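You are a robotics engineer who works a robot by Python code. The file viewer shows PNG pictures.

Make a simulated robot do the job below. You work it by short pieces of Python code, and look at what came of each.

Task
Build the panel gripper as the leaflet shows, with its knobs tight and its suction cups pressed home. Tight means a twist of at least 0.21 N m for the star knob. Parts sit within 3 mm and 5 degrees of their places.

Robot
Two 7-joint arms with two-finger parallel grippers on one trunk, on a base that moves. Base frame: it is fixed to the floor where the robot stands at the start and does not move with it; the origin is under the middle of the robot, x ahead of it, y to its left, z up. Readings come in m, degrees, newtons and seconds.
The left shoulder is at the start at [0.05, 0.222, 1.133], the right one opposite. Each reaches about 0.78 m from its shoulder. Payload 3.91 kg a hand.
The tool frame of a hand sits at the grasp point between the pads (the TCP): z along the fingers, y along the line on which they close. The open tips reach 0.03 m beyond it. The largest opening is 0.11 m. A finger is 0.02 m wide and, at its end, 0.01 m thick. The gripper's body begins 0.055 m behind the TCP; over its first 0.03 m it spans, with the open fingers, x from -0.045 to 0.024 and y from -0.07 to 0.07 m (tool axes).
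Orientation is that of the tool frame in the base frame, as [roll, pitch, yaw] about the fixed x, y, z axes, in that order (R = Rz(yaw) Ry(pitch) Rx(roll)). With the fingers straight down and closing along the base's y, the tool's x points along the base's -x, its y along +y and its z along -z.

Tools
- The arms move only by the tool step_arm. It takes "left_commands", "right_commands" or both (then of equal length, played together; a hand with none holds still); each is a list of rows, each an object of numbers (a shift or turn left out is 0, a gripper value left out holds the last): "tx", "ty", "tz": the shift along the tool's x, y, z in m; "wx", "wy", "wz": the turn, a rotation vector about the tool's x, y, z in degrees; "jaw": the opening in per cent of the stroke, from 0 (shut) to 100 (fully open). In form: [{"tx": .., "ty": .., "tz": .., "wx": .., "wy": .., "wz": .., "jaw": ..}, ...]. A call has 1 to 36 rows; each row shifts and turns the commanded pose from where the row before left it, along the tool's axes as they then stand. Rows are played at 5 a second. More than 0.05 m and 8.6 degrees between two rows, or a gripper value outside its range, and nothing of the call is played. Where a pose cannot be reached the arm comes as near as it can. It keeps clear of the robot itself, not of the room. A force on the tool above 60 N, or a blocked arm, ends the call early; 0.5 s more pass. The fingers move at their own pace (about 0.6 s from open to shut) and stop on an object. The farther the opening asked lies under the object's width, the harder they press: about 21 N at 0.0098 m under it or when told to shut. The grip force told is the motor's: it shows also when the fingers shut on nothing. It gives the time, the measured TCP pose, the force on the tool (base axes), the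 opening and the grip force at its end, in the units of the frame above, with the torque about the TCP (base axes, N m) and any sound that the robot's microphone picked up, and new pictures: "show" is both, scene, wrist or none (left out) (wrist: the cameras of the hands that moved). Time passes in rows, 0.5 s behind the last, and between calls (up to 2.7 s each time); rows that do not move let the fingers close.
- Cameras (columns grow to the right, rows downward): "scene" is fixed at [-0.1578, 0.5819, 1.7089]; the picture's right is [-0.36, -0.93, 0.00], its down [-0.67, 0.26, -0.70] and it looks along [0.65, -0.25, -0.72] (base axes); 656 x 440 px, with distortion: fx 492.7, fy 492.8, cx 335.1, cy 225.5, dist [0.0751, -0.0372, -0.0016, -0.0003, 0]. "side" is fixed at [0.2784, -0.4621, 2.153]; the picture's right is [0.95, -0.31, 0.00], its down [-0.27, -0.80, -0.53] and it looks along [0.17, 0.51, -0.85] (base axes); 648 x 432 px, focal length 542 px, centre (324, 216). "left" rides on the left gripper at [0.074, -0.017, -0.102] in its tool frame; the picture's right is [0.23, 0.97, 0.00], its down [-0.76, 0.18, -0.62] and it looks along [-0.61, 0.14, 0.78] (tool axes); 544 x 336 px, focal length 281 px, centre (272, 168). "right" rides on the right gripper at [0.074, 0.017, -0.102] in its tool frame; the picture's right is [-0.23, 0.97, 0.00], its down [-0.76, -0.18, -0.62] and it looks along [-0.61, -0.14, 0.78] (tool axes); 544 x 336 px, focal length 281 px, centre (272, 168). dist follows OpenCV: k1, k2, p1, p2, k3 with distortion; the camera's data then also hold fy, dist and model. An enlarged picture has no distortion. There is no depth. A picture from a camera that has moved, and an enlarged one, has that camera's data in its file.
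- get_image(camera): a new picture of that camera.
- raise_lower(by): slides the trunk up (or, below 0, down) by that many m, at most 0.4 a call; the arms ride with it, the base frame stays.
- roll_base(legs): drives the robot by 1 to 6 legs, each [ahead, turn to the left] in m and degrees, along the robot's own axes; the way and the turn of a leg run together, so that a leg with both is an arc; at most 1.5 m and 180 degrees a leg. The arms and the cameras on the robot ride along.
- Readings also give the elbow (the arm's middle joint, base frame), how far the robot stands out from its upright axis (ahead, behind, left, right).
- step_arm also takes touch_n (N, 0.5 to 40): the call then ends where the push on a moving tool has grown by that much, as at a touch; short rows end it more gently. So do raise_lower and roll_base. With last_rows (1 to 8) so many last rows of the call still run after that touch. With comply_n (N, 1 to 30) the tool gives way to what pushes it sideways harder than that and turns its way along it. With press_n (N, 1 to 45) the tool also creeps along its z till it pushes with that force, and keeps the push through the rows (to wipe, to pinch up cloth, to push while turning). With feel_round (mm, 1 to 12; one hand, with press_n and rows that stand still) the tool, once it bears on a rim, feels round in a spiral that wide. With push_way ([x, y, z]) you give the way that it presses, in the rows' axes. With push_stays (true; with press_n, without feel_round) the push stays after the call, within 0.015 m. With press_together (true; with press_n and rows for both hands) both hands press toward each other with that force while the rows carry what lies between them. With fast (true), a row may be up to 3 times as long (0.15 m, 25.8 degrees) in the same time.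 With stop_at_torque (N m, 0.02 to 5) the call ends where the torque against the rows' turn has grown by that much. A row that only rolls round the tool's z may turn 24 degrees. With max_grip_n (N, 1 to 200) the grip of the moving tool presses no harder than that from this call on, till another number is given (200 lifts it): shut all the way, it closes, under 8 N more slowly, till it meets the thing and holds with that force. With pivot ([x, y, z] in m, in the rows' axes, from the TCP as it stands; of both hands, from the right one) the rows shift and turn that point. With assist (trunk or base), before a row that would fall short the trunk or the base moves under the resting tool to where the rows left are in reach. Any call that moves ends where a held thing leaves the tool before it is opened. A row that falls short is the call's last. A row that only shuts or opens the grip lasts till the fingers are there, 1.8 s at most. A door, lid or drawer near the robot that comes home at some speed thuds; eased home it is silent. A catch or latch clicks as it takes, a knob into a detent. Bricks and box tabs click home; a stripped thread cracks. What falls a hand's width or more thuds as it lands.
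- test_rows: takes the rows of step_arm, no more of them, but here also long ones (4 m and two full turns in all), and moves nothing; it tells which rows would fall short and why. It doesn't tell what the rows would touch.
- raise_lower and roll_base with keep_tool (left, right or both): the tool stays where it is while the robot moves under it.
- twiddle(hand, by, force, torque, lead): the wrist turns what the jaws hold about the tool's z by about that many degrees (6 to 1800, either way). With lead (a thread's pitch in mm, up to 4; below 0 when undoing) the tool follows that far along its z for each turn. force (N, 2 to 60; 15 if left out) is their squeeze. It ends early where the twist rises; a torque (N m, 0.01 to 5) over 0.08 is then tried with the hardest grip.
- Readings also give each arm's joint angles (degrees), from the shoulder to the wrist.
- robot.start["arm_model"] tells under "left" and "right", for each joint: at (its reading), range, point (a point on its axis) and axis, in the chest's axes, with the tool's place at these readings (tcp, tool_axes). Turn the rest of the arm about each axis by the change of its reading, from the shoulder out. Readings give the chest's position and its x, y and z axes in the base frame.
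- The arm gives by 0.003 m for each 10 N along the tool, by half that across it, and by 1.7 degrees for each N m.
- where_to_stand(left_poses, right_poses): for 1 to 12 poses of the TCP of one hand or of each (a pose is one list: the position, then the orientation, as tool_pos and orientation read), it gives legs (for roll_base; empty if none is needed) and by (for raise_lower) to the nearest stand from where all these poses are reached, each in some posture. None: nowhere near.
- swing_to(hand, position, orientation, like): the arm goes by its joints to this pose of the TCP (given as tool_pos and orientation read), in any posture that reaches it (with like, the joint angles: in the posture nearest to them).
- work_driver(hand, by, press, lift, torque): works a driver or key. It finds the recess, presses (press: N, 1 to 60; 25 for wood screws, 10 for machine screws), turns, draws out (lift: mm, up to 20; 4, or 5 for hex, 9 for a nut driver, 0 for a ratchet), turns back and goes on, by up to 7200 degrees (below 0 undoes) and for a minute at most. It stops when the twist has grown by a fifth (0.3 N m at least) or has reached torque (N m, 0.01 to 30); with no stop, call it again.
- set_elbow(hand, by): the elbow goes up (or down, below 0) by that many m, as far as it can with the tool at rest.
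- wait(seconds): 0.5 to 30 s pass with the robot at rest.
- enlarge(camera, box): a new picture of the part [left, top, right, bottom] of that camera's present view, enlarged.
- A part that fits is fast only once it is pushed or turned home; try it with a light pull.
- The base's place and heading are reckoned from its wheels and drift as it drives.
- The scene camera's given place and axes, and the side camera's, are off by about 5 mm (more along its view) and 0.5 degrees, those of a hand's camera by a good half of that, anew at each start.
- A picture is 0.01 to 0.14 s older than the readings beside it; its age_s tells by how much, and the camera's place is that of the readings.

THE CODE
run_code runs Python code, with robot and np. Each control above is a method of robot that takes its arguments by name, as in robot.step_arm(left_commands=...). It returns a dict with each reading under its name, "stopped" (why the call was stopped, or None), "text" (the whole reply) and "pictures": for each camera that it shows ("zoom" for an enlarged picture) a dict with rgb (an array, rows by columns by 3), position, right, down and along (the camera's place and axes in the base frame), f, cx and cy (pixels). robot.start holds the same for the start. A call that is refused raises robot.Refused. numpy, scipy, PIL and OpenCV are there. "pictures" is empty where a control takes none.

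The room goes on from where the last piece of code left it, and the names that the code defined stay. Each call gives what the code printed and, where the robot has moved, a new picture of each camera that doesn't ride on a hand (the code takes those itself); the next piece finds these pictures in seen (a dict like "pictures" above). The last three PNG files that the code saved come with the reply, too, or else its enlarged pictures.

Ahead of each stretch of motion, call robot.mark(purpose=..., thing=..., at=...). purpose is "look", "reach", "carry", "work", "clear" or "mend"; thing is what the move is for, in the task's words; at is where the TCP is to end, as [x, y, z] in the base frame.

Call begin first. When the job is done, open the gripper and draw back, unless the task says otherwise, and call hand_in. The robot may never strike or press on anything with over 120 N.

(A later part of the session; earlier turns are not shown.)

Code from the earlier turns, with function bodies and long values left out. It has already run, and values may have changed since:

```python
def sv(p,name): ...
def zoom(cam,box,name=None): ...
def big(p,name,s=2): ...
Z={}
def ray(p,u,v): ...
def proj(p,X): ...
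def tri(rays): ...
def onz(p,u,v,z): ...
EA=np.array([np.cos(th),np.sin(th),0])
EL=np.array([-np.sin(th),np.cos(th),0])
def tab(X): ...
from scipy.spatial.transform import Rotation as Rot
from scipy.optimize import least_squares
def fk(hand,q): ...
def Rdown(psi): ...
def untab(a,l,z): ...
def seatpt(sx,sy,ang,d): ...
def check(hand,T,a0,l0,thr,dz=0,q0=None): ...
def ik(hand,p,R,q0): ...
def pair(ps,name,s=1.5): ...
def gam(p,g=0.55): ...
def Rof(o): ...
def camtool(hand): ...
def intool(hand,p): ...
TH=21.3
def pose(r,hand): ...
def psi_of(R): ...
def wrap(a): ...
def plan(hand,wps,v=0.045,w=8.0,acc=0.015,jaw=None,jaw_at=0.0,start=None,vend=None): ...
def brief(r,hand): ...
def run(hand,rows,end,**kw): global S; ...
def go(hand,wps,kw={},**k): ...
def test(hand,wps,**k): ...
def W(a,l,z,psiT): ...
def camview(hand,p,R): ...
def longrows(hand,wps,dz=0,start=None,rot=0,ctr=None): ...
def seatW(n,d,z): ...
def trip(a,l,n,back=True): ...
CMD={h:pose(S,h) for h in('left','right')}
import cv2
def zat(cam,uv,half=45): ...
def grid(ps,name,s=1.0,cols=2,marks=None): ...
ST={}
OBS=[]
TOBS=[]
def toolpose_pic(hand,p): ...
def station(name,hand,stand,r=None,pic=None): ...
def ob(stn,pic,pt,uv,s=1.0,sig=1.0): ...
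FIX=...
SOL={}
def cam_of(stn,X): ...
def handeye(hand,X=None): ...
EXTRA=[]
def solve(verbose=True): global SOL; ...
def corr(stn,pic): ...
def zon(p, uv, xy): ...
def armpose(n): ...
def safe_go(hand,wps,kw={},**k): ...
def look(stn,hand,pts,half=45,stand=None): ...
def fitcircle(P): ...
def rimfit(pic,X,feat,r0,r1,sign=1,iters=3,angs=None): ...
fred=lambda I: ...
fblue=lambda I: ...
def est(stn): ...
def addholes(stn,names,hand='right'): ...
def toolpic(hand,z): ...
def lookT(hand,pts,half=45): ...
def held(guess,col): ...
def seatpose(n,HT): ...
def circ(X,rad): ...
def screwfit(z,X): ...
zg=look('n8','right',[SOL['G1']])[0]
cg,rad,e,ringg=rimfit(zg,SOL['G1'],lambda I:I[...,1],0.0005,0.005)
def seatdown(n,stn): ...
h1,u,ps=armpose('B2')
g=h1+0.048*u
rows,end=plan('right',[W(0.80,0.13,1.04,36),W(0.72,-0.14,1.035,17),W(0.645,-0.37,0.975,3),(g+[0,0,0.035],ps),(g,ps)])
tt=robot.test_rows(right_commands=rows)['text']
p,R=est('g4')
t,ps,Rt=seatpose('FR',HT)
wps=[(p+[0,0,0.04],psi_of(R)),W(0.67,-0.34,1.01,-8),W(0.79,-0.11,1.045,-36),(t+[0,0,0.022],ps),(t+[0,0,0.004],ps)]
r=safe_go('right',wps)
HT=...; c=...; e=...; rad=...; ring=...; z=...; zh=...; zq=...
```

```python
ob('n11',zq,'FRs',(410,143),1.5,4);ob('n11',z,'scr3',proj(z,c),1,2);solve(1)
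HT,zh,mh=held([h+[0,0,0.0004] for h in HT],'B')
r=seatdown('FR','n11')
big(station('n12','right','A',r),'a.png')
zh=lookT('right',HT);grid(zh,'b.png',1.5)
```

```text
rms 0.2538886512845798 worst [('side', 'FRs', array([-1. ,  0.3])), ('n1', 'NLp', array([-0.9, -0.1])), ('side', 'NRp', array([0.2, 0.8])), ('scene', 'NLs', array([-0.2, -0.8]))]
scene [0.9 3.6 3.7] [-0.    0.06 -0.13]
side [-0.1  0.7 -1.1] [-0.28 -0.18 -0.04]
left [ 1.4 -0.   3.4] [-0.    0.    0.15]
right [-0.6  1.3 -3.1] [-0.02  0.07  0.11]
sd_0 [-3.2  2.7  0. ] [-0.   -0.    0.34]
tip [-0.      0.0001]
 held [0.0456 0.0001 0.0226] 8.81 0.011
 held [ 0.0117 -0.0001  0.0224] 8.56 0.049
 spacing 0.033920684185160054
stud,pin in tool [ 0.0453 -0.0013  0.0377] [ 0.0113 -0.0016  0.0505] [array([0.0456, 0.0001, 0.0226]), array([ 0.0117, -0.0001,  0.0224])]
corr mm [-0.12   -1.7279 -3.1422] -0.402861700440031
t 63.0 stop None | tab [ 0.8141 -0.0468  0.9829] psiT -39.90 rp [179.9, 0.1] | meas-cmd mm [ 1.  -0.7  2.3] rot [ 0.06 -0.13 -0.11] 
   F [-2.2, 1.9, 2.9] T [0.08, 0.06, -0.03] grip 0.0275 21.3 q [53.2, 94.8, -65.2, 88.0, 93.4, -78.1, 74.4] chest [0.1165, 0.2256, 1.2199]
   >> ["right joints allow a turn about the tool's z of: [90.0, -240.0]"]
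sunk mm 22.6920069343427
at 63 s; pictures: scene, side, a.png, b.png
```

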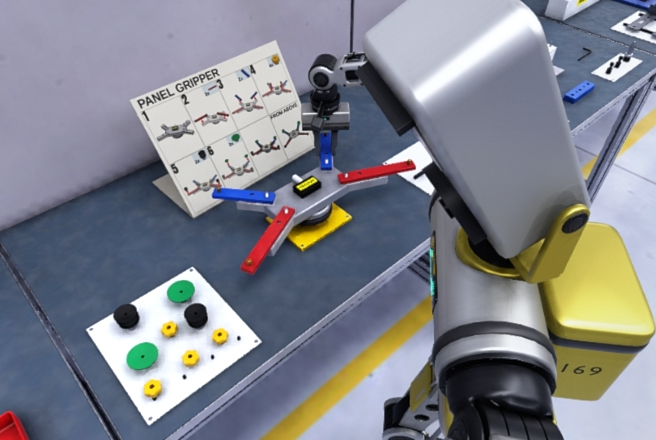

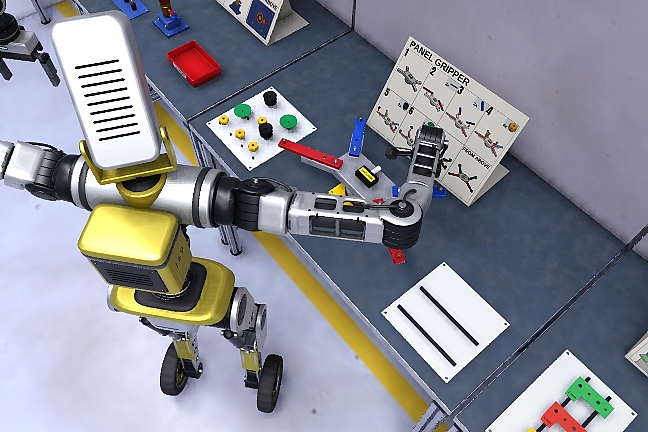

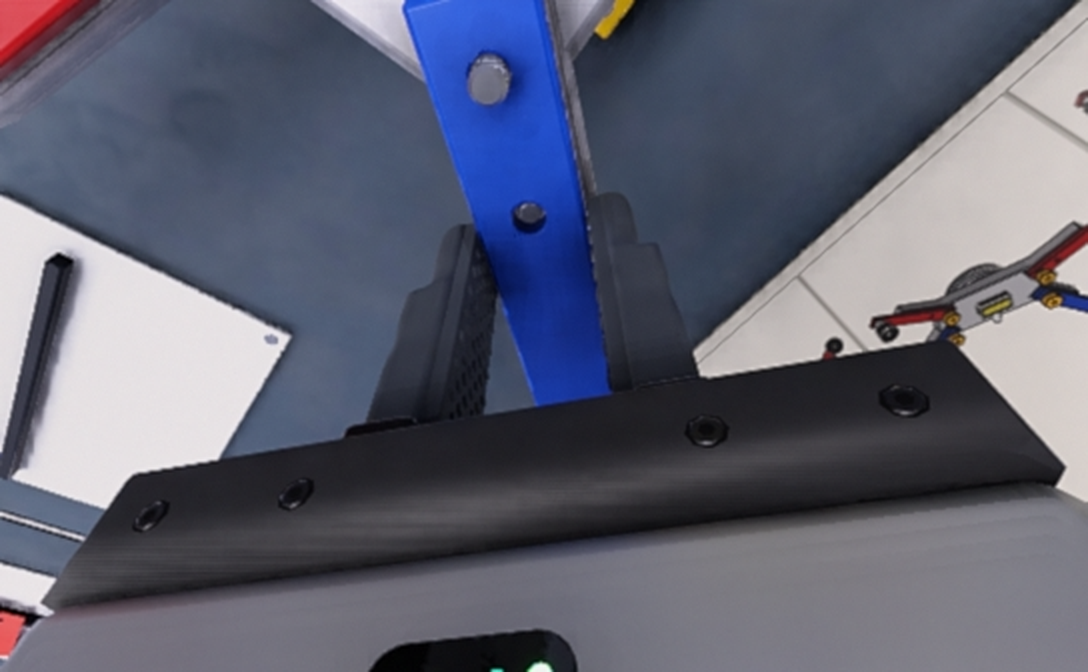

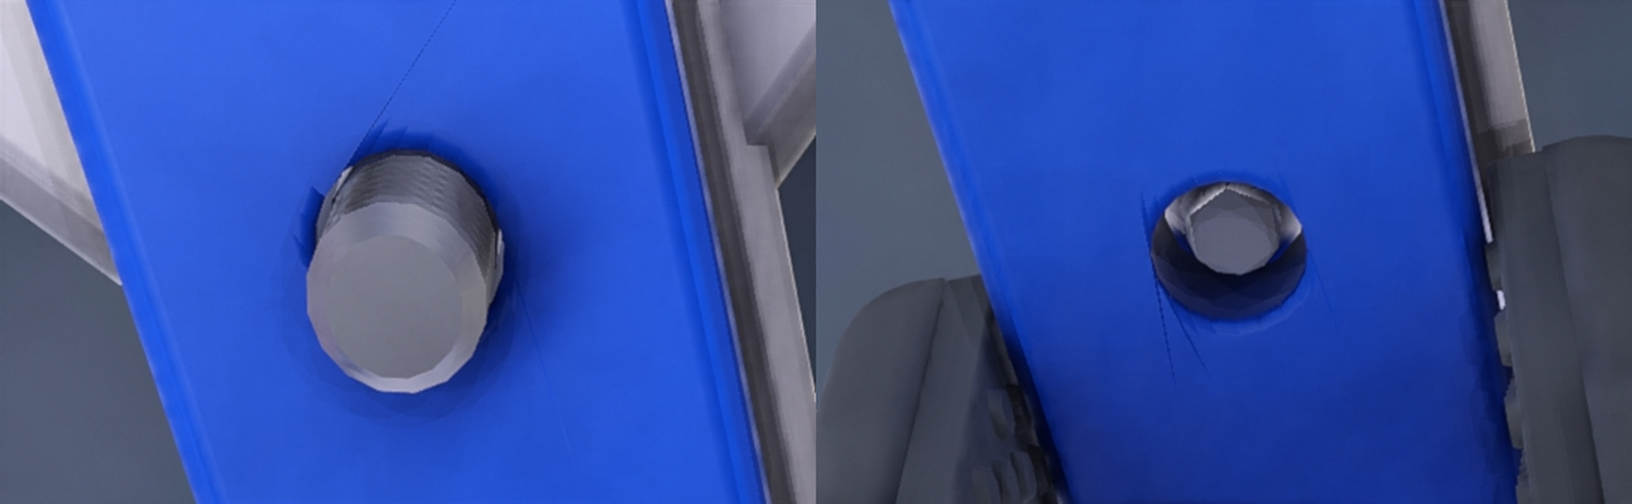

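```python
ob('n12',zh[0],'FRs',(396,306),1.5,2);ob('n12',zh[1],'FRp',(419,234),1.5,3)
z=look('n12','right',[SOL['scr3']])[0];c,rad,e,ring=screwfit(z,SOL['scr3']);ob('n12',z,'scr3',proj(z,c),1,2)
solve(0);p,R=est('n12');CMD['right']=(p,R)
BX=np.array([0.1165,0.226,0]);HD=62.3
def rob(x,y,z): return BX+Rot.from_euler('z',HD,degrees=True).apply([x,y,z])
park=rob(0.33,-0.33,1.12)
robot.mark(purpose='clear',thing='blue arm',at=[float(x) for x in park])
rows,end=plan('right',[(p+[0,0,0.04],psi_of(R)),(park,HD-25)])
tt=robot.test_rows(right_commands=rows)['text'];print(tt);assert 'every row' in tt
r=run('right',[{'jaw':40}]+rows,end)
CMD['left']=pose(r,'left')
def toA(wp,a0,l0,thr):
    X=tab(wp[0])-[a0,l0,0];X=Rot.from_euler('z',-thr,degrees=True).apply(X)
    return (rob(*X),wp[1]-TH-thr+HD)
def TP(k,z,psi,d=0):
    X=tab(SOL[k]);return W(X[0],X[1],z,psi)
def tipW(n,z,psi):
    X=SOL[n+'s']+(SOL[n+'p']-SOL[n+'s'])/0.034*(0.16 if n[0]=='N' else 0.11);X=tab(X);return W(X[0],X[1],z,psi)
def tripL(k,dst,psi=0): return [TP(k,0.95,psi),TP(k,0.89,psi),TP(k,1.03,psi),(dst[0]+[0,0,0.05],dst[1]),dst,(dst[0]+[0,0,0.05],dst[1])]
seqs={'knobs':tripL('K2',TP('FRs',1.0,-20))+tripL('K3',TP('NRs',1.0,-20))+tripL('K1',TP('FLs',1.0,0)),
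      'k2':tripL('K4',TP('NLs',1.0,0))+tripL('S1',tipW('NL',1.02,0))+tripL('S2',tipW('NR',1.02,-40)),
      'green':tripL('G1',tipW('FR',1.0,-20))+tripL('G2',tipW('FL',1.0,0))}
for a0,l0,thr in[(0.2,0.03,-45),(0.21,0.05,-45),(0.19,0.08,-55),(0.23,0.0,-30)]:
    for nm,sq in seqs.items():
        try: print(a0,l0,thr,nm,robot.test_rows(left_commands=longrows('left',[toA(w,a0,l0,thr) for w in sq]))['text'])
        except robot.Refused as e: print('refused',e)
```

```text
every row is in reach
t 66.5 stop None | tab [0.6574 0.1367 1.1168] psiT 15.90 rp [-179.8, 0.3] | meas-cmd mm [ 0.7  1.4 -3.2] rot [ 0.02 -0.36 -0.1 ] 
   F [0.8, -0.2, -0.1] T [-0.02, -0.01, -0.01] grip 0.0439 0.0 q [66.3, 76.9, -45.2, 123.6, 97.6, -110.9, 71.1] chest [0.1172, 0.2275, 1.222]
   >> ["right joints allow a turn about the tool's z of: [100.0, -240.0]"]
0.2 0.03 -45 knobs left hand would fall short: row 1, 3, 4, 10, 11, 12 (row 1: joint 2 at its end (1 is at the shoulder); short by 0.117 m and 11.0 degrees; another posture of the arm reaches the last pose; with assist the robot looks for a place from which the rows are in reach)
0.2 0.03 -45 k2 left hand would fall short: row 1, 2, 3, 4 (row 1: joint 2, 6 at its end (1 is at the shoulder); short by 0.214 m and 16.0 degrees; another posture of the arm reaches the last pose; with assist the robot looks for a place from which the rows are in reach)
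0.2 0.03 -45 green every row is in reach
0.21 0.05 -45 knobs left hand would fall short: row 1, 3, 4, 10 (row 1: joint 2 at its end (1 is at the shoulder); short by 0.114 m and 11.0 degrees; another posture of the arm reaches the last pose; with assist the robot looks for a place from which the rows are in reach)
0.21 0.05 -45 k2 left hand would fall short: row 1, 2, 3, 4 (row 1: joint 2, 6 at its end (1 is at the shoulder); short by 0.216 m and 17.0 degrees; another posture of the arm reaches the last pose; with assist the robot looks for a place from which the rows are in reach)
0.21 0.05 -45 green every row is in reach
0.19 0.08 -55 knobs left hand would fall short: row 1, 2, 3, 4, 9, 10, 11, 12 (row 1: joint 2, 6 at its end (1 is at the shoulder); short by 0.183 m and 20.0 degrees; another posture of the arm reaches the last pose; with assist the robot looks for a place from which the rows are in reach)
0.19 0.08 -55 k2 left hand would fall short: row 1, 2, 3, 4, 10, 11, 13, 14, 15, 16 (row 1: joint 2, 6 at its end (1 is at the shoulder); short by 0.305 m and 27.0 degrees; another posture of the arm reaches the last pose; with assist the robot looks for a place from which the rows are in reach)
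0.19 0.08 -55 green every row is in reach
0.23 0.0 -30 knobs every row is in reach
0.23 0.0 -30 k2 every row is in reach
0.23 0.0 -30 green every row is in reach
at 67 s; pictures: scene, side, 217_zoom.png
```

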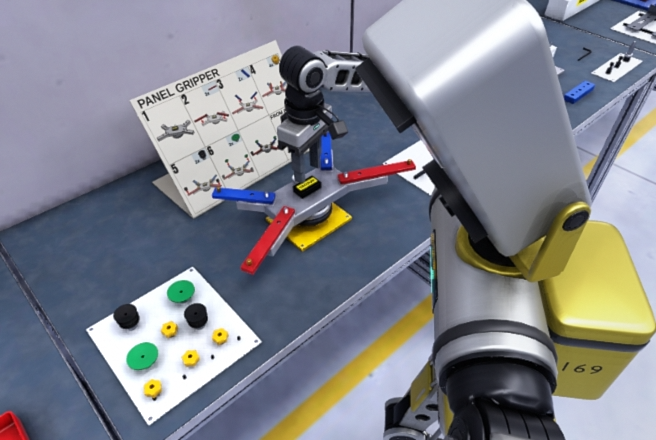

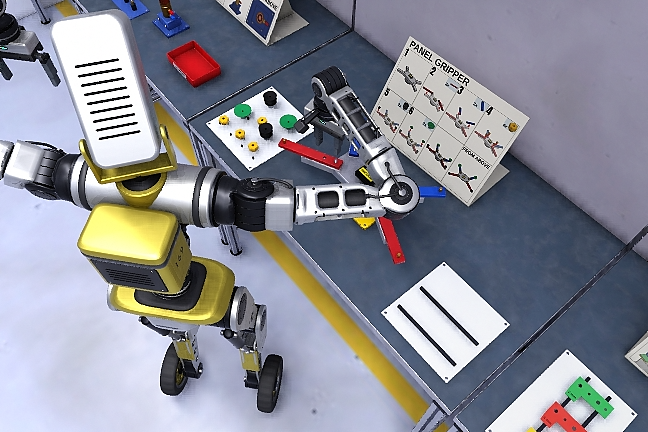

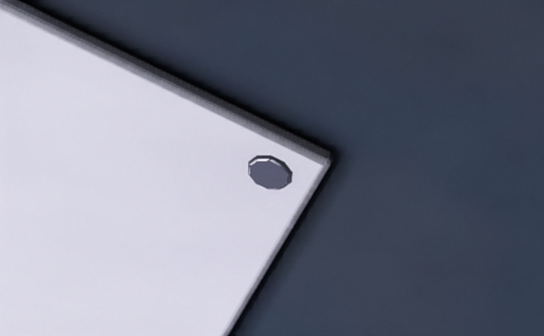

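```python
for a0,l0,thr in[(0.215,0.0,-30),(0.23,0.02,-30),(0.23,-0.02,-30),(0.23,0.0,-35),(0.23,0.0,-25),(0.245,0.0,-30)]:
    print(a0,l0,thr,[robot.test_rows(left_commands=longrows('left',[toA(w,a0,l0,thr) for w in sq]))['text'][:90] for sq in seqs.values()])
pb=zoom('side',[90,230,330,420]);big(pb,'a.png');Z['body']=pb
pc_=zoom('scene',[380,270,656,440]);big(pc_,'b.png')
```

```text
0.215 0.0 -30 ['every row is in reach', 'every row is in reach', 'every row is in reach']
0.23 0.02 -30 ['every row is in reach', 'every row is in reach', 'every row is in reach']
0.23 -0.02 -30 ['every row is in reach', 'every row is in reach', 'every row is in reach']
0.23 0.0 -35 ['every row is in reach', 'every row is in reach', 'every row is in reach']
0.23 0.0 -25 ['every row is in reach', 'every row is in reach', 'every row is in reach']
0.245 0.0 -30 ['every row is in reach', 'every row is in reach', 'every row is in reach']
at 67 s; pictures: scene, side, a.png, b.png
```

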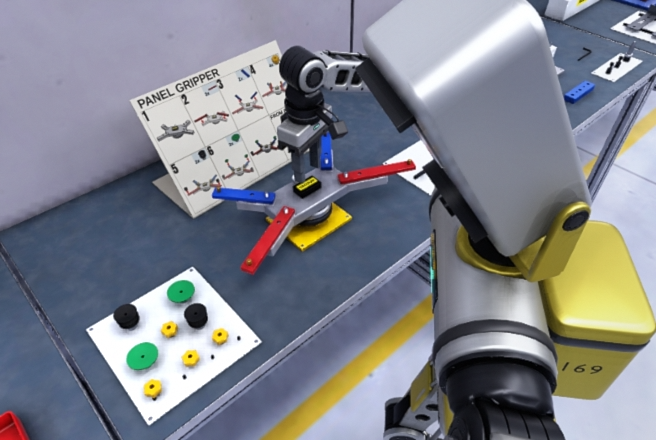

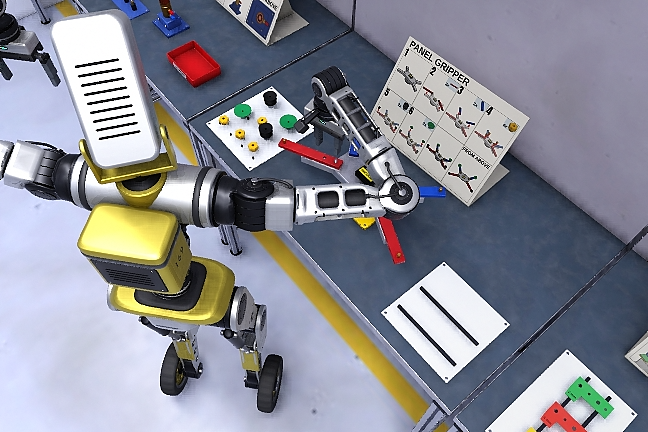

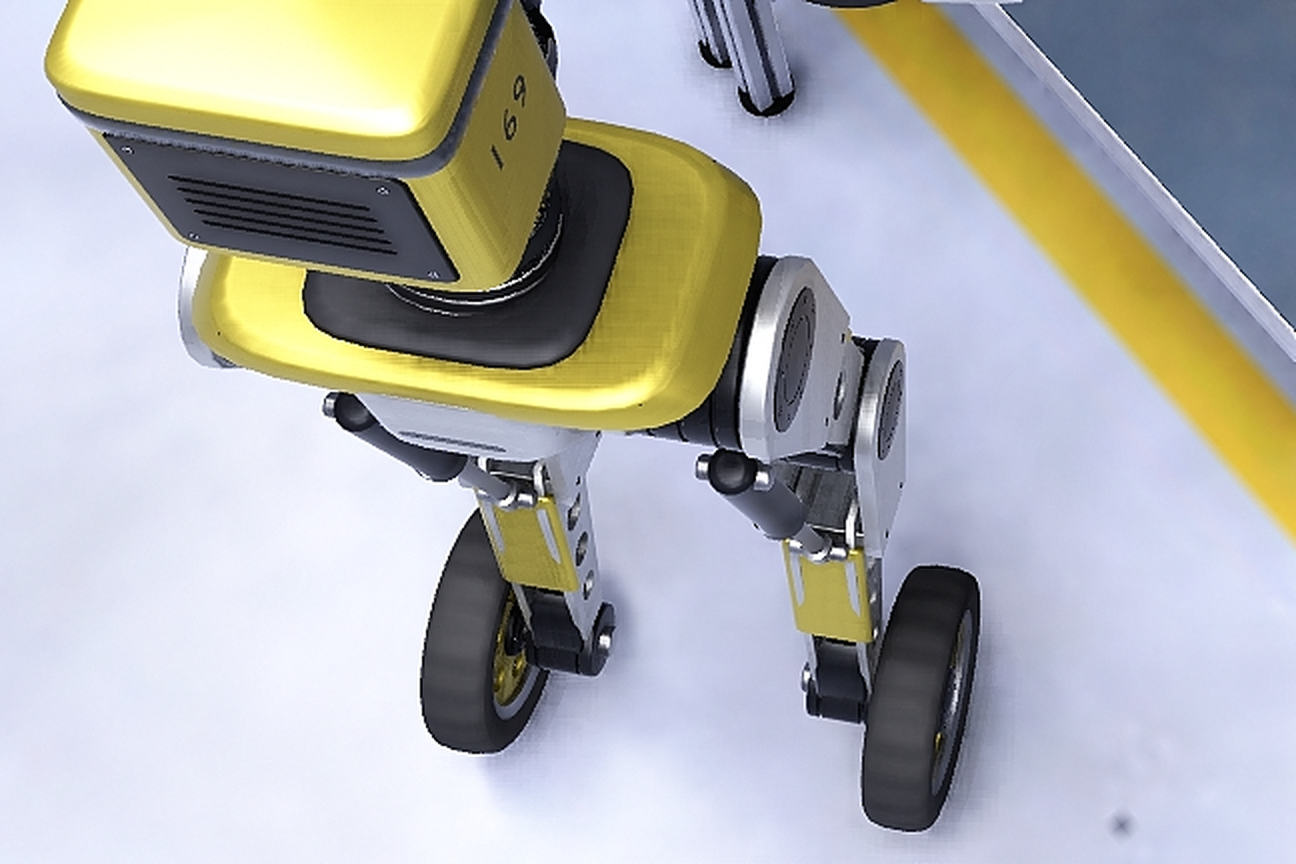

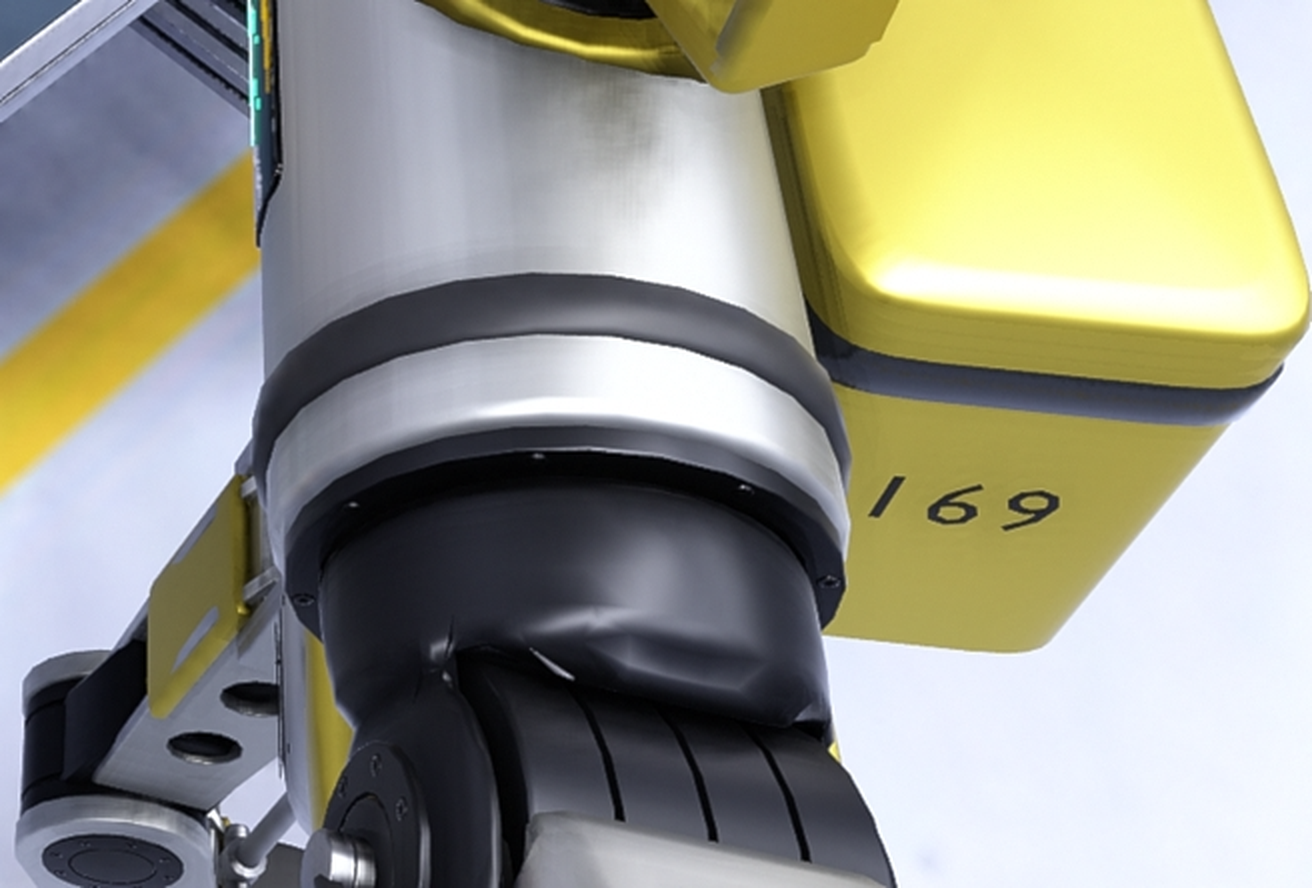

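```python
c0=tab(np.array([0.1147,0.2255,0]))[:2];th0=62.3-TH
tgt=np.array([0.22,0.01]);th1=-30;thm=2
def arc(t0,t1):
    d=np.radians(t1-t0);m=np.radians((t0+t1)/2);return np.array([np.cos(m),np.sin(m)])*np.sin(d/2)/(d/2)
Ls=np.linalg.solve(np.c_[arc(th0,thm),arc(thm,th1)],tgt-c0);print(Ls)
robot.mark(purpose='reach',thing='star knob',at=[float(x) for x in SOL['K2']+[0,0,0.02]])
r=robot.roll_base(legs=[[float(Ls[0]),thm-th0],[float(Ls[1]),th1-thm]]);S=r
print(r['text'])
CMD={h:pose(r,h) for h in('left','right')}
print(tab(np.r_[r['robot x, y, heading'][:2],0]),tab(CMD['left'][0]))
big(station('b0','left','B',r),'a.png')
```

```text
[-0.2566  0.2771]
clock: 70.5
left_tool_pos: [0.5606, 0.3953, 1.2654]
left_orientation: [179.9, 0.1, 168.9]
left_wrist_force: [-0.4, 0.2, -0.3]
left_torque: [-0.01, -0.01, -0.03]
left_grip_width: 0.1102
left_grip_force: 0.1
left_joint angles: [13.2, 121.6, 13.2, 109.9, 129.3, -102.3, 24.4]
left_elbow: [0.3262, 0.5419, 1.3806]
right_tool_pos: [0.4611, -0.3028, 1.1175]
right_orientation: [-179.8, 0.1, 143.6]
right_wrist_force: [0.3, 0.4, -0.2]
right_torque: [0.01, -0.02, 0.02]
right_grip_width: 0.0439
right_grip_force: 0.1
right_joint angles: [66.3, 76.8, -45.2, 123.4, 97.7, -111.1, 71.2]
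right_elbow: [0.23, -0.4375, 1.2021]
trunk travel left (down, up): [-0.463, 0.019]
robot x, y, heading: [0.1965, 0.0822, -11.2]
stands out: [0.378, 0.293, 0.546, 0.577]
chest position: [0.2005, 0.0839, 1.2217]
chest axes: [[0.981, -0.1939, 0.0007], [0.1939, 0.981, -0.0002], [-0.0007, 0.0003, 1.0]]
[0.2129 0.0052 0.    ] [0.6659 0.1647 1.2654]
at 70 s; pictures: scene, side, a.png
```

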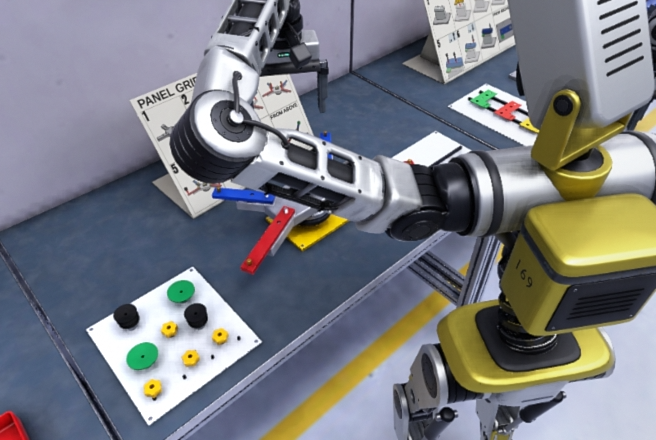

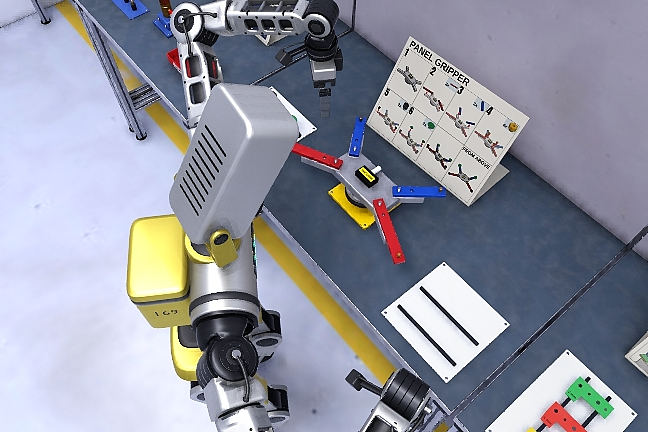

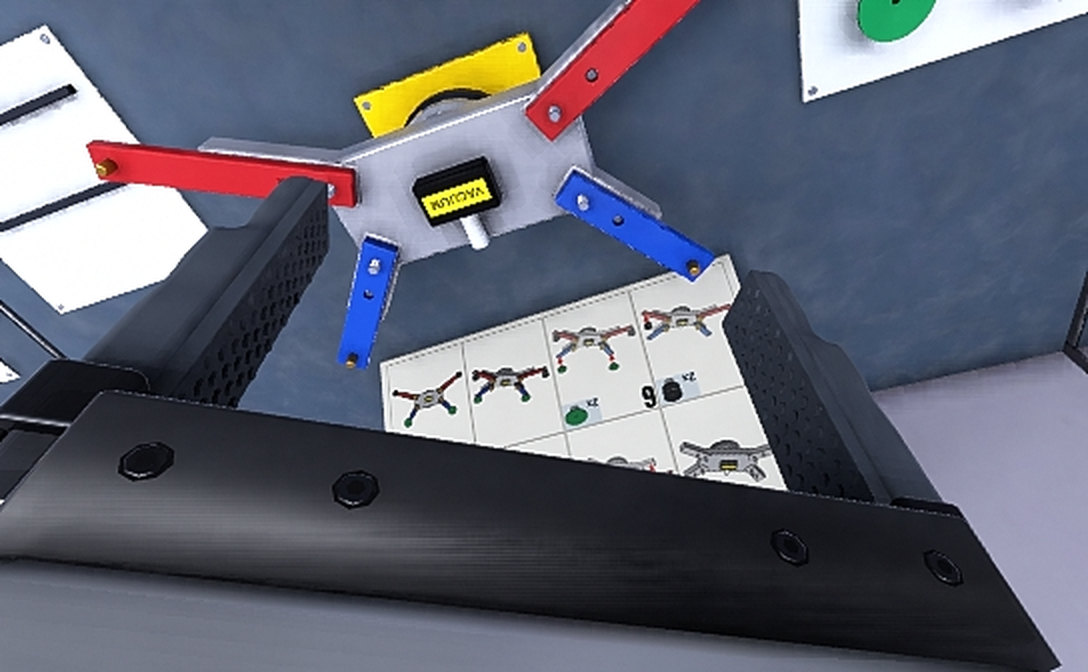

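```python
uvs={'NLs':(277,57),'FLs':(291,101),'FRs':(187,132),'NRt':(52,84),'FLt':(347,135),'FRt':(175,181),'yL':(261,24),'yR':(183,53),'scrA':(406,46),'scr1':(22,19),'scr2':(30,153),'FLp':(309,110)}
B0={k:zat('left',uv) for k,uv in uvs.items()}
ks=list(uvs)
grid([B0[k] for k in ks[:6]],'a.png',1.0,cols=3)
grid([B0[k] for k in ks[6:]],'b.png',1.0,cols=3)
ST4={'FLt':zat('side',(361,122),54),'FRt':zat('side',(440,192),54),'NRt':zat('side',(399,256),54),'NLt':zat('scene',(248,260),54)}
SC4={'FLt':zat('scene',(221,190),54)}
grid(list(ST4.values())+list(SC4.values()),'c.png',0.8,cols=3)
```

```text
at 70 s; pictures: a.png, b.png, c.png
```

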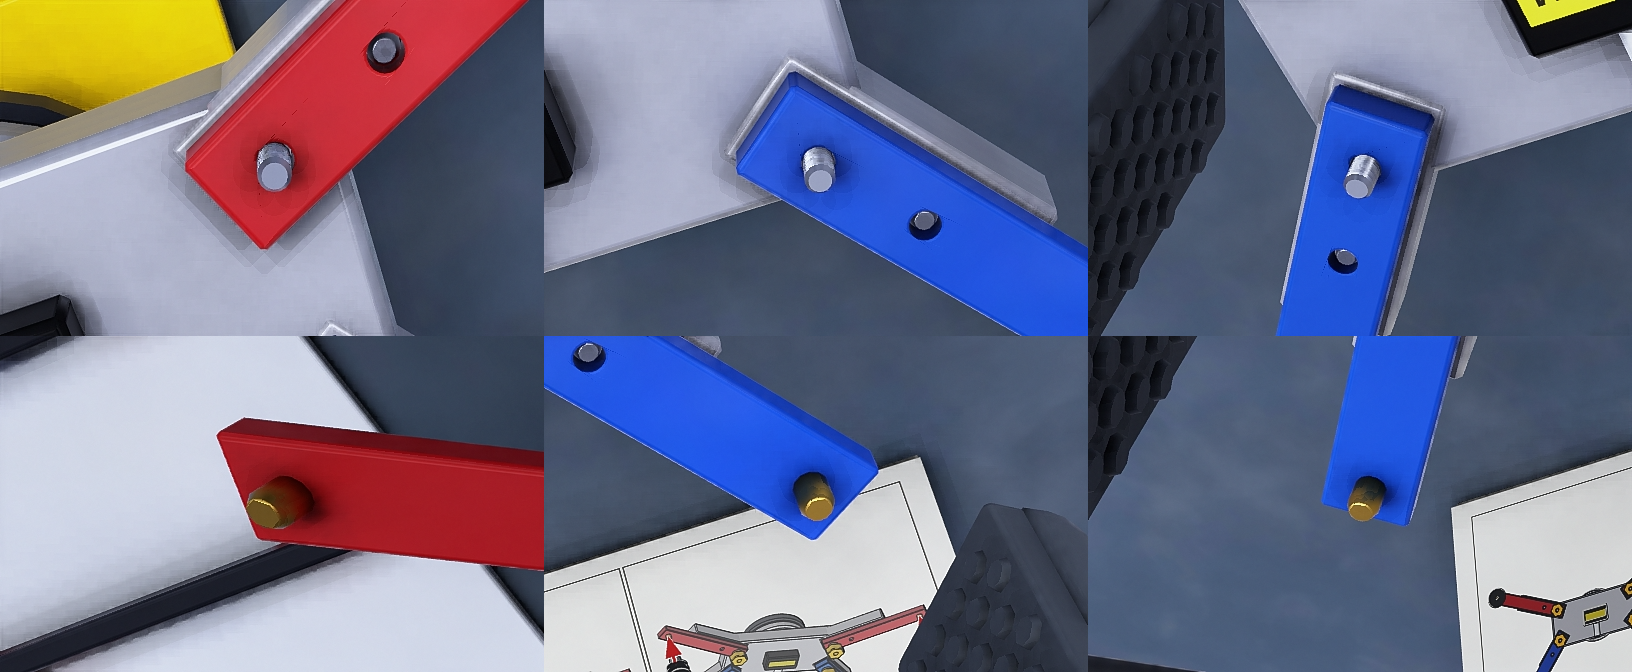

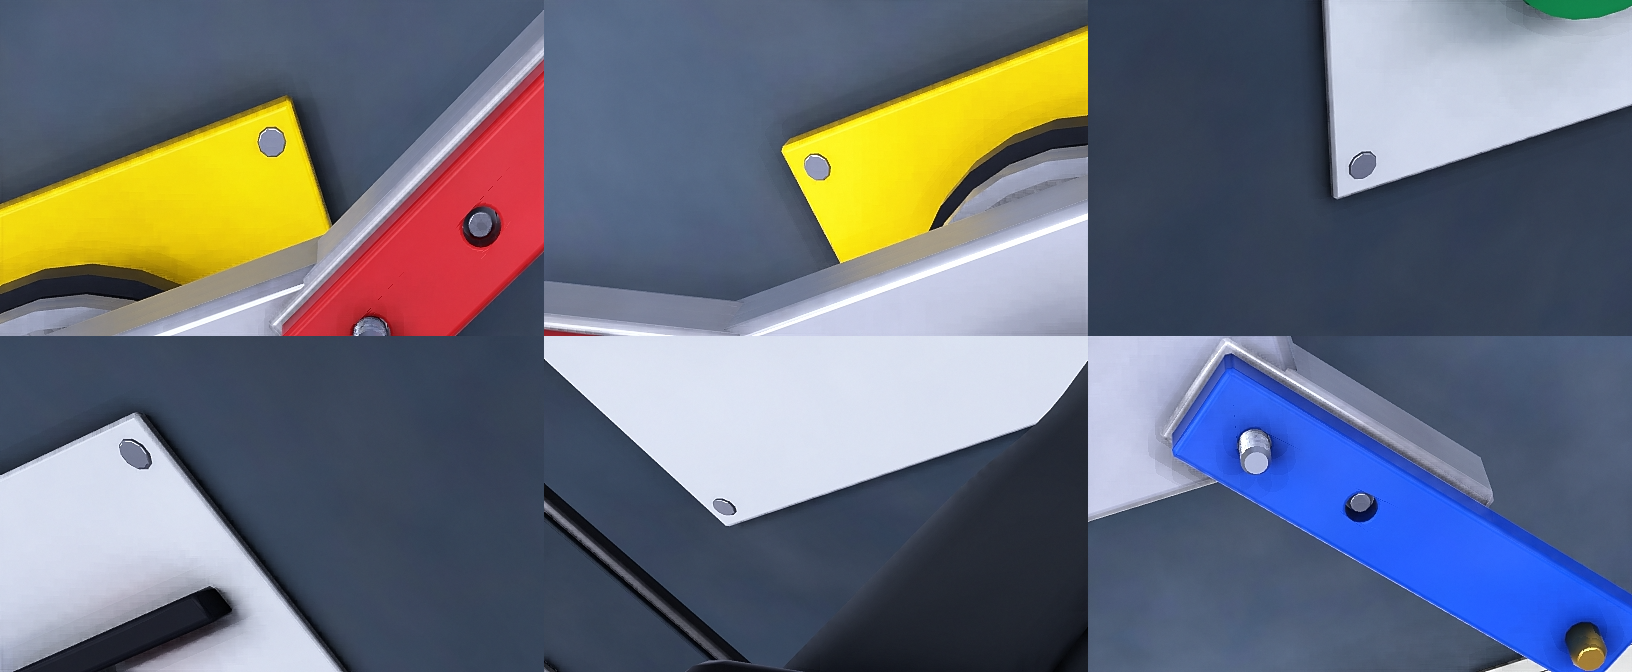

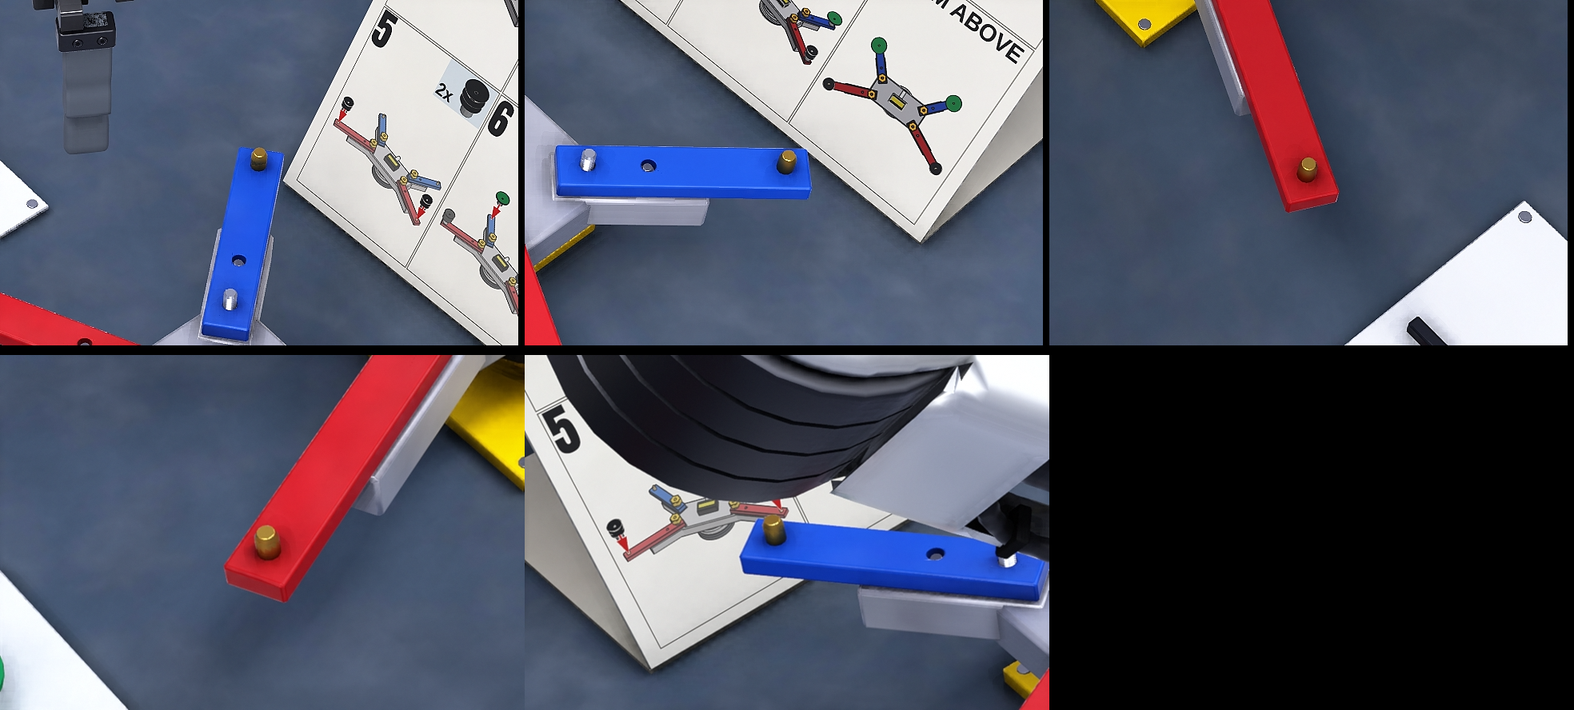

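```python
for k,pt,uv in[('NLs','NLs',(274.5,175)),('NLs','NLp',(384,50)),('FLs','FLs',(820-544,178)),('FLs','FLp',(924-544,219)),('FRs','FRs',(1359-1088,186)),('FRs','FRp',(1346-1088,256.5)),
  ('NRt','NRt',(262,514-336)),('FLt','FLt',(819-544,510-336)),('FRt','FRt',(1361-1088,511-336)),('yL','yL',(271.5,142)),('yR','yR',(817.5-544,167)),('scrA','scrA',(1362.5-1088,165)),('scr1','scr1',(135,454-336)),('scr2','scr2',(724.5-544,507-336))]:
    ob('b0',B0[k],pt,uv,1,1.3)
ob('side',ST4['FLt'],'FLt',(260,153),0.8,1.2);ob('side',ST4['FRt'],'FRt',(790-524.8,155),0.8,1.2);ob('side',ST4['NRt'],'NRt',(1309-1049.6,163),0.8,1.2)
ob('scene',SC4['FLt'],'FLt',(772-524.8,521-355.2),0.8,1.2);ob('scene',ST4['NLt'],'NLt',(265,532-355.2),0.8,1.2)
zs_=zoom('side',[290,125,440,250])
ob('side',Z['si_hub'],'NLt',(89,104),2,0.8)
REF='B'
def cam_of(stn,X):
    if stn in FIX:
        p,R=FIX[stn];d=X[stn];p=p+d[:3];R=Rot.from_rotvec(d[3:]).as_matrix()@R;sd='0'
    else:
        s=ST[stn];d=X['st_'+stn];pt=s['p']+d[:3];Rt=Rot.from_rotvec(d[3:]).as_matrix()@s['R']
        pc,Rc=handeye(s['hand'],X);p=pt+Rt@pc;R=Rt@Rc;sd=s['stand']
    if sd!=REF:
        d=X['sd_'+sd];Rs=Rot.from_rotvec(d[3:]).as_matrix();c=np.array([0.12,0.22,0.9]);p=Rs@(p-c)+c+d[:3];R=Rs@R
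    return p,R
def solve(verbose=True):
    global SOL
    D=np.radians(1);pri={'scene':[.006]*3+[.5*D]*3,'side':[.006]*3+[.5*D]*3,'left':[.003]*3+[.3*D]*3,'right':[.003]*3+[.3*D]*3,'tip':[.001,.001]}
    for sd in {s['stand'] for s in ST.values()}|{'0'}:
        if sd!=REF: pri['sd_'+sd]=[.015,.015,.0005,.03*D,.03*D,1.5*D]
    for k,s in ST.items(): pri['st_'+k]=[.001/np.sqrt(s['n'])]*3+[.13*D/np.sqrt(s['n'])]*3
    X0={k:SOL.get(k,np.zeros(len(v))) for k,v in pri.items()}
    pts=sorted({o[1] for o in OBS if len({q[0] for q in OBS if q[1]==o[1]})>1})
    for pt in pts:
        if pt in SOL: X0[pt]=SOL[pt];continue
        rs=[]
        for stn,k,xy,sg in OBS:
            if k==pt:
                p,R=cam_of(stn,X0);d=R@np.r_[xy,1];rs.append((p,d/np.linalg.norm(d)))
        X0[pt]=tri(rs)[0]
    keys=list(X0);idx=np.cumsum([0]+[len(X0[k]) for k in keys]);use=[o for o in OBS if o[1] in pts]
    def un(x): return {k:x[idx[i]:idx[i+1]] for i,k in enumerate(keys)}
    stns=sorted({o[0] for o in use});si=np.array([stns.index(o[0]) for o in use]);pi=np.array([idx[keys.index(o[1])] for o in use]);xy=np.array([o[2] for o in use]);sg=np.array([o[3] for o in use])
    cache={}
    def cc(s,X):
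        ks=[s,'sd_0'] if s in FIX else ['st_'+s,ST[s]['hand'],'sd_'+ST[s]['stand']]
        key=(s,)+tuple(X[k].tobytes() for k in ks if k in X)
        if key not in cache: cache[key]=cam_of(s,X)
        return cache[key]
    def f(x):
        X=un(x);cs=[cc(s,X) for s in stns];Pp=np.array([c[0] for c in cs])[si];Rr=np.array([c[1] for c in cs])[si]
        c=np.einsum('nij,ni->nj',Rr,x[pi[:,None]+np.arange(3)]-Pp);out=[((c[:,:2]/c[:,2:]-xy)/sg[:,None]).ravel()]
        he={h:handeye(h,X) for h in('left','right')}
        for hand,s2,uv,s in TOBS:
            pc,Rc=he[hand];c=Rc.T@(np.array([s2[0]*(0.0098+X['tip'][0]),s2[1]*0.055,0.030+X['tip'][1]])-pc);out.append((c[:2]/c[2]-uv)/s)
        for k,v in pri.items(): out.append(X[k]/np.array(v))
        for e in EXTRA: out.append(np.atleast_1d(e(X)))
        return np.concatenate(out)
    s=least_squares(f,np.concatenate([X0[k] for k in keys]),x_scale=1e-3,loss='soft_l1',f_scale=2.5,max_nfev=30)
    SOL=un(s.x);res=s.fun[:2*len(use)].reshape(-1,2)
    w=[(use[i][0],use[i][1],np.round(res[i],1).tolist()) for i in np.argsort(-np.abs(res).max(1))[:3]]
    print('rms %.2f'%np.sqrt((res**2).mean()),'worst',w)
    if verbose:
        for k in pri:
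            if len(SOL[k])==6 and (not k.startswith('st_') or verbose>1): print(k,np.round(SOL[k][:3]*1000,1),np.round(np.degrees(SOL[k][3:]),2))
SOLA=dict(SOL)
solve(0);solve(1)
for k in['NLs','NRs','FLs','FRs','NLt','NRt','FLt','FRt','K1','K2','K3','K4','S1','S2','G1','G2','scrA','scrB','scrC','pegA']: print(k,tab(SOL[k]))
for n in('NL','NR','FL','FR'): print(n,np.linalg.norm((SOL[n+'t']-SOL[n+'s'])[:2]))
fyel=lambda I:I[...,0]+I[...,1]-2*I[...,2]
# draw star outlines
def star(X,phi,R0=0.016,R1=0.0135):
    a=np.radians(np.arange(0,360,2));rr=(R0+R1)/2+(R0-R1)/2*np.cos(6*(a-np.radians(phi)));return np.array(X)+np.c_[rr*np.cos(a),rr*np.sin(a),0*a]
def topview(pic,X,half=0.03,n=400):
    g=(np.arange(n)+.5)/n*2*half-half;L,A=np.meshgrid(-g,-g);Pw=X+A[...,None]*EA+L[...,None]*EL;uv=proj(pic,Pw.reshape(-1,3)).reshape(n,n,2)
    return dict(rgb=cv2.remap(np.asarray(pic['rgb']).astype('uint8'),np.float32(uv[...,0]-.5),np.float32(uv[...,1]-.5),cv2.INTER_CUBIC))
tv=[topview(corr('scene',Z['sc_k1' if k=='K1' else 'sc_k2']),SOL[k]) for k in('K1','K2','K3','K4')]+[topview(corr('L0',Z['L0k']),SOL[k]) for k in('K1','K2','K3','K4')]
grid(tv,'a.png',1,cols=4)
```

```text
rms 0.30 worst [('side', 'FRs', [-1.3, 0.2]), ('b0', 'FRs', [-0.9, 1.2]), ('side', 'NLt', [0.6, -1.2])]
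rms 0.30 worst [('side', 'FRs', [-1.3, 0.2]), ('b0', 'FRs', [-0.9, 1.2]), ('side', 'NLt', [0.6, -1.2])]
scene [1.  3.1 4. ] [ 0.02  0.06 -0.13]
side [ 0.1  0.6 -1.2] [-0.28 -0.17 -0.06]
left [1.5 0.  3.5] [ 0.02 -0.06  0.16]
right [-0.5  1.3 -3.1] [-0.01  0.06  0.12]
sd_A [ 3.6  0.6 -0.1] [ 0.01  0.   -0.72]
sd_0 [0.2 3.4 0. ] [-0.    0.   -0.37]
NLs [0.7117 0.156  0.971 ]
NRs [ 0.7096 -0.024   0.9711]
FLs [0.7816 0.1552 0.971 ]
FRs [ 0.7796 -0.0246  0.971 ]
NLt [0.6452 0.3018 0.9721]
NRt [ 0.6391 -0.1673  0.9724]
FLt [0.8682 0.2248 0.971 ]
FRt [ 0.8633 -0.0973  0.9716]
K1 [0.6871 0.4781 0.8744]
K2 [0.6057 0.4146 0.8745]
K3 [0.6038 0.4809 0.8742]
K4 [0.5983 0.561  0.8742]
S1 [0.756  0.5258 0.8944]
S2 [0.6649 0.4267 0.8943]
G1 [0.7438 0.4164 0.8781]
G2 [0.6607 0.5448 0.8783]
scrA [0.8013 0.3633 0.852 ]
scrB [0.8037 0.5874 0.8526]
scrC [0.5572 0.3661 0.8522]
pegA [0.5842 0.3873 0.8598]
NL 0.1601955994959617
NR 0.1597174934523165
FL 0.1110907294159786
FR 0.11080897961999205
at 70 s; pictures: a.png
```

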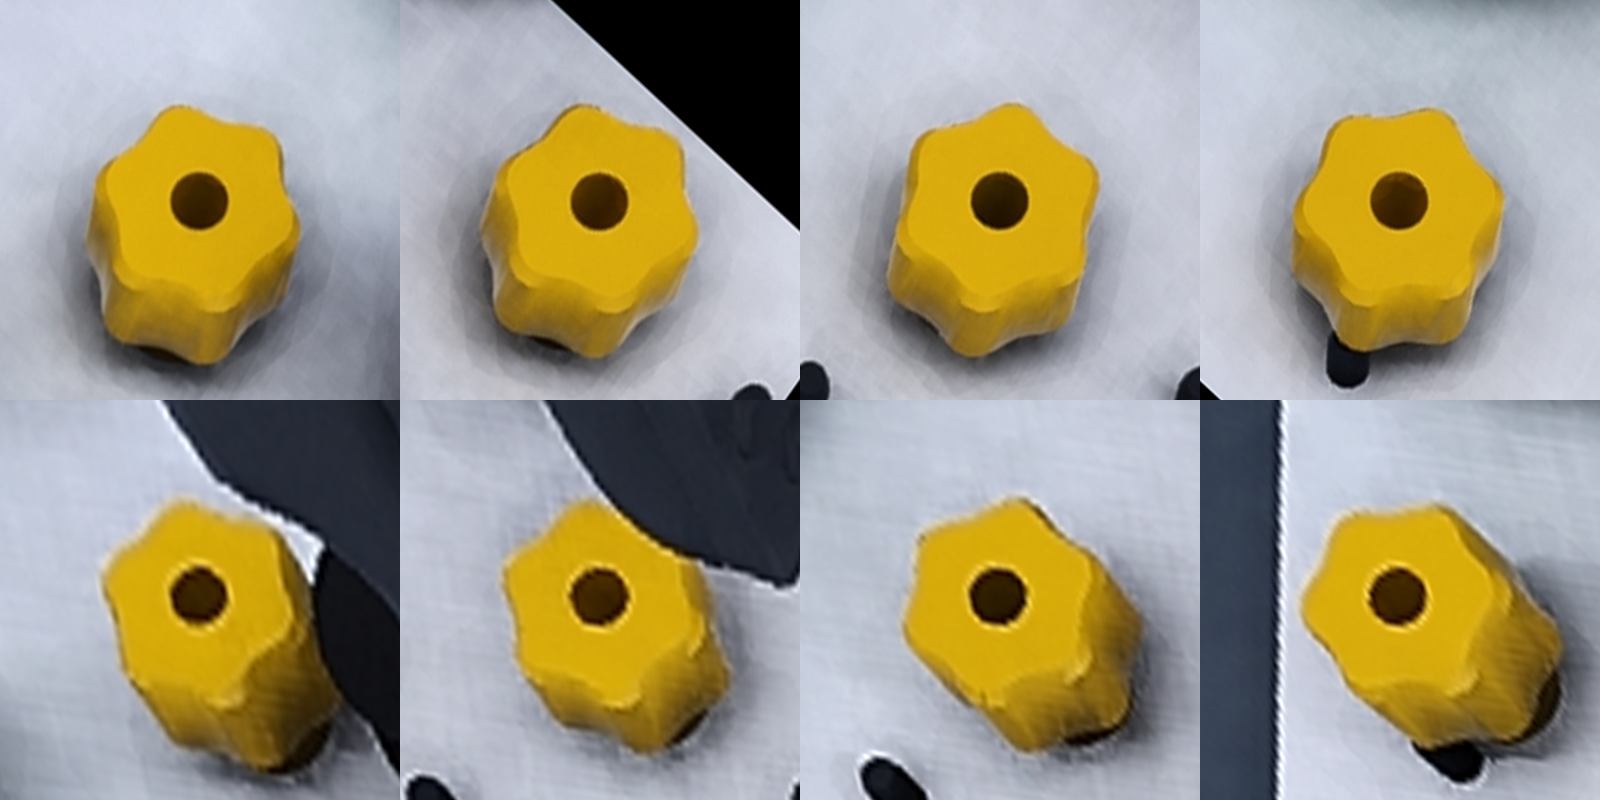

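```python
LOBE={'K1':13.3,'K2':10,'K3':-8.5,'K4':-25}
CMD['left']=est('b0')
g=np.r_[SOL['K2'][:2],0.890];ps=LOBE['K2']+TH
robot.mark(purpose='reach',thing='star knob',at=[float(x) for x in g])
r=safe_go('left',[W(0.63,0.35,1.06,-5),(g+[0,0,0.07],ps),(g+[0,0,0.035],ps)],jaw=36)
def fitpt(stn,k,hand='left',add=True):
    z=look(stn,hand,[SOL[k]])[0]
    if k[0]=='K': out=rimfit(z,SOL[k],lambda I:I[...,0]+I[...,1],0.0015,0.008);ok=0.004<out[1]<0.0046
    elif k[0]=='G': out=rimfit(z,SOL[k],lambda I:I[...,1],0.0005,0.006);ok=0.0026<out[1]<0.0033
    elif k[0]=='S': out=rimfit(z,SOL[k],lambda I:I.mean(2),0.0005,0.006);ok=0.0024<out[1]<0.0033
    else: out=screwfit(z,SOL[k]);ok=0.0034<out[1]<0.0043
    c,rad,e,ring=out;ok=ok and e<0.09
    print(' ',k,'off mm',np.round((c-SOL[k])[:2]*1000,1),'dia',round(rad*2000,2),round(e,3),'ok' if ok else 'REJECTED')
    if ok and add: ob(stn,z,k,proj(z,c),1,1.8)
    return z,[ring]
def visible(stn,names,hand='left'):
    p,R=est(stn);cv=camview(hand,p,R);out=[]
    for k in names:
        u,v=proj(cv,SOL[k]);lim=195+(u-50)*0.146 if hand=='left' else 235-(u-65)*0.16
        if (SOL[k]-cv['position'])@cv['along']>0 and 8<u<536 and 8<v<lim-6: out.append(k)
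    return out
TRAY=['K1','K2','K3','K4','S1','S2','G1','G2','scrA','scrB','scrC']
def survey(stn,names,name='b.png'):
    vs=visible(stn,names);res=[]
    for k in vs:
        try: res.append(fitpt(stn,k))
        except Exception as e: print(k,'failed')
    if res: grid([a for a,b in res],name,0.75,cols=4,marks=[b for a,b in res])
    return res
if r:
    print(r['left_elbow'])
    big(station('k2a','left','B',r),'a.png')
    res=survey('k2a',TRAY)
```

```text
t 73.3 stop None | tab [0.6058 0.4148 0.9229] psiT 10.10 rp [-179.8, 0.1] | meas-cmd mm [-0.   0.2 -2.1] rot [-0.12 -0.19  0.1 ] 
   F [1.0, 0.4, 1.3] T [0.0, 0.0, 0.01] grip 0.0391 0.0 q [56.4, 127.3, -101.7, 114.1, 95.0, -46.6, 25.1] chest [0.2012, 0.085, 1.2221]
   >> ["left joints allow a turn about the tool's z of: [190.0, -150.0]"]
[0.2063, 0.5637, 1.3096]
  K1 off mm [-0.3 -0.3] dia 8.72 0.014 ok
  K2 off mm [-0.3 -0.3] dia 8.75 0.013 ok
  K3 off mm [-0.3 -0.1] dia 8.76 0.012 ok
  K4 off mm [-0.4 -0.1] dia 8.75 0.013 ok
  S2 off mm [-0.4 -0.1] dia 5.96 0.012 ok
  G2 off mm [-0.3 -0.2] dia 5.92 0.013 ok
at 73 s; pictures: scene, side, a.png, b.png
```

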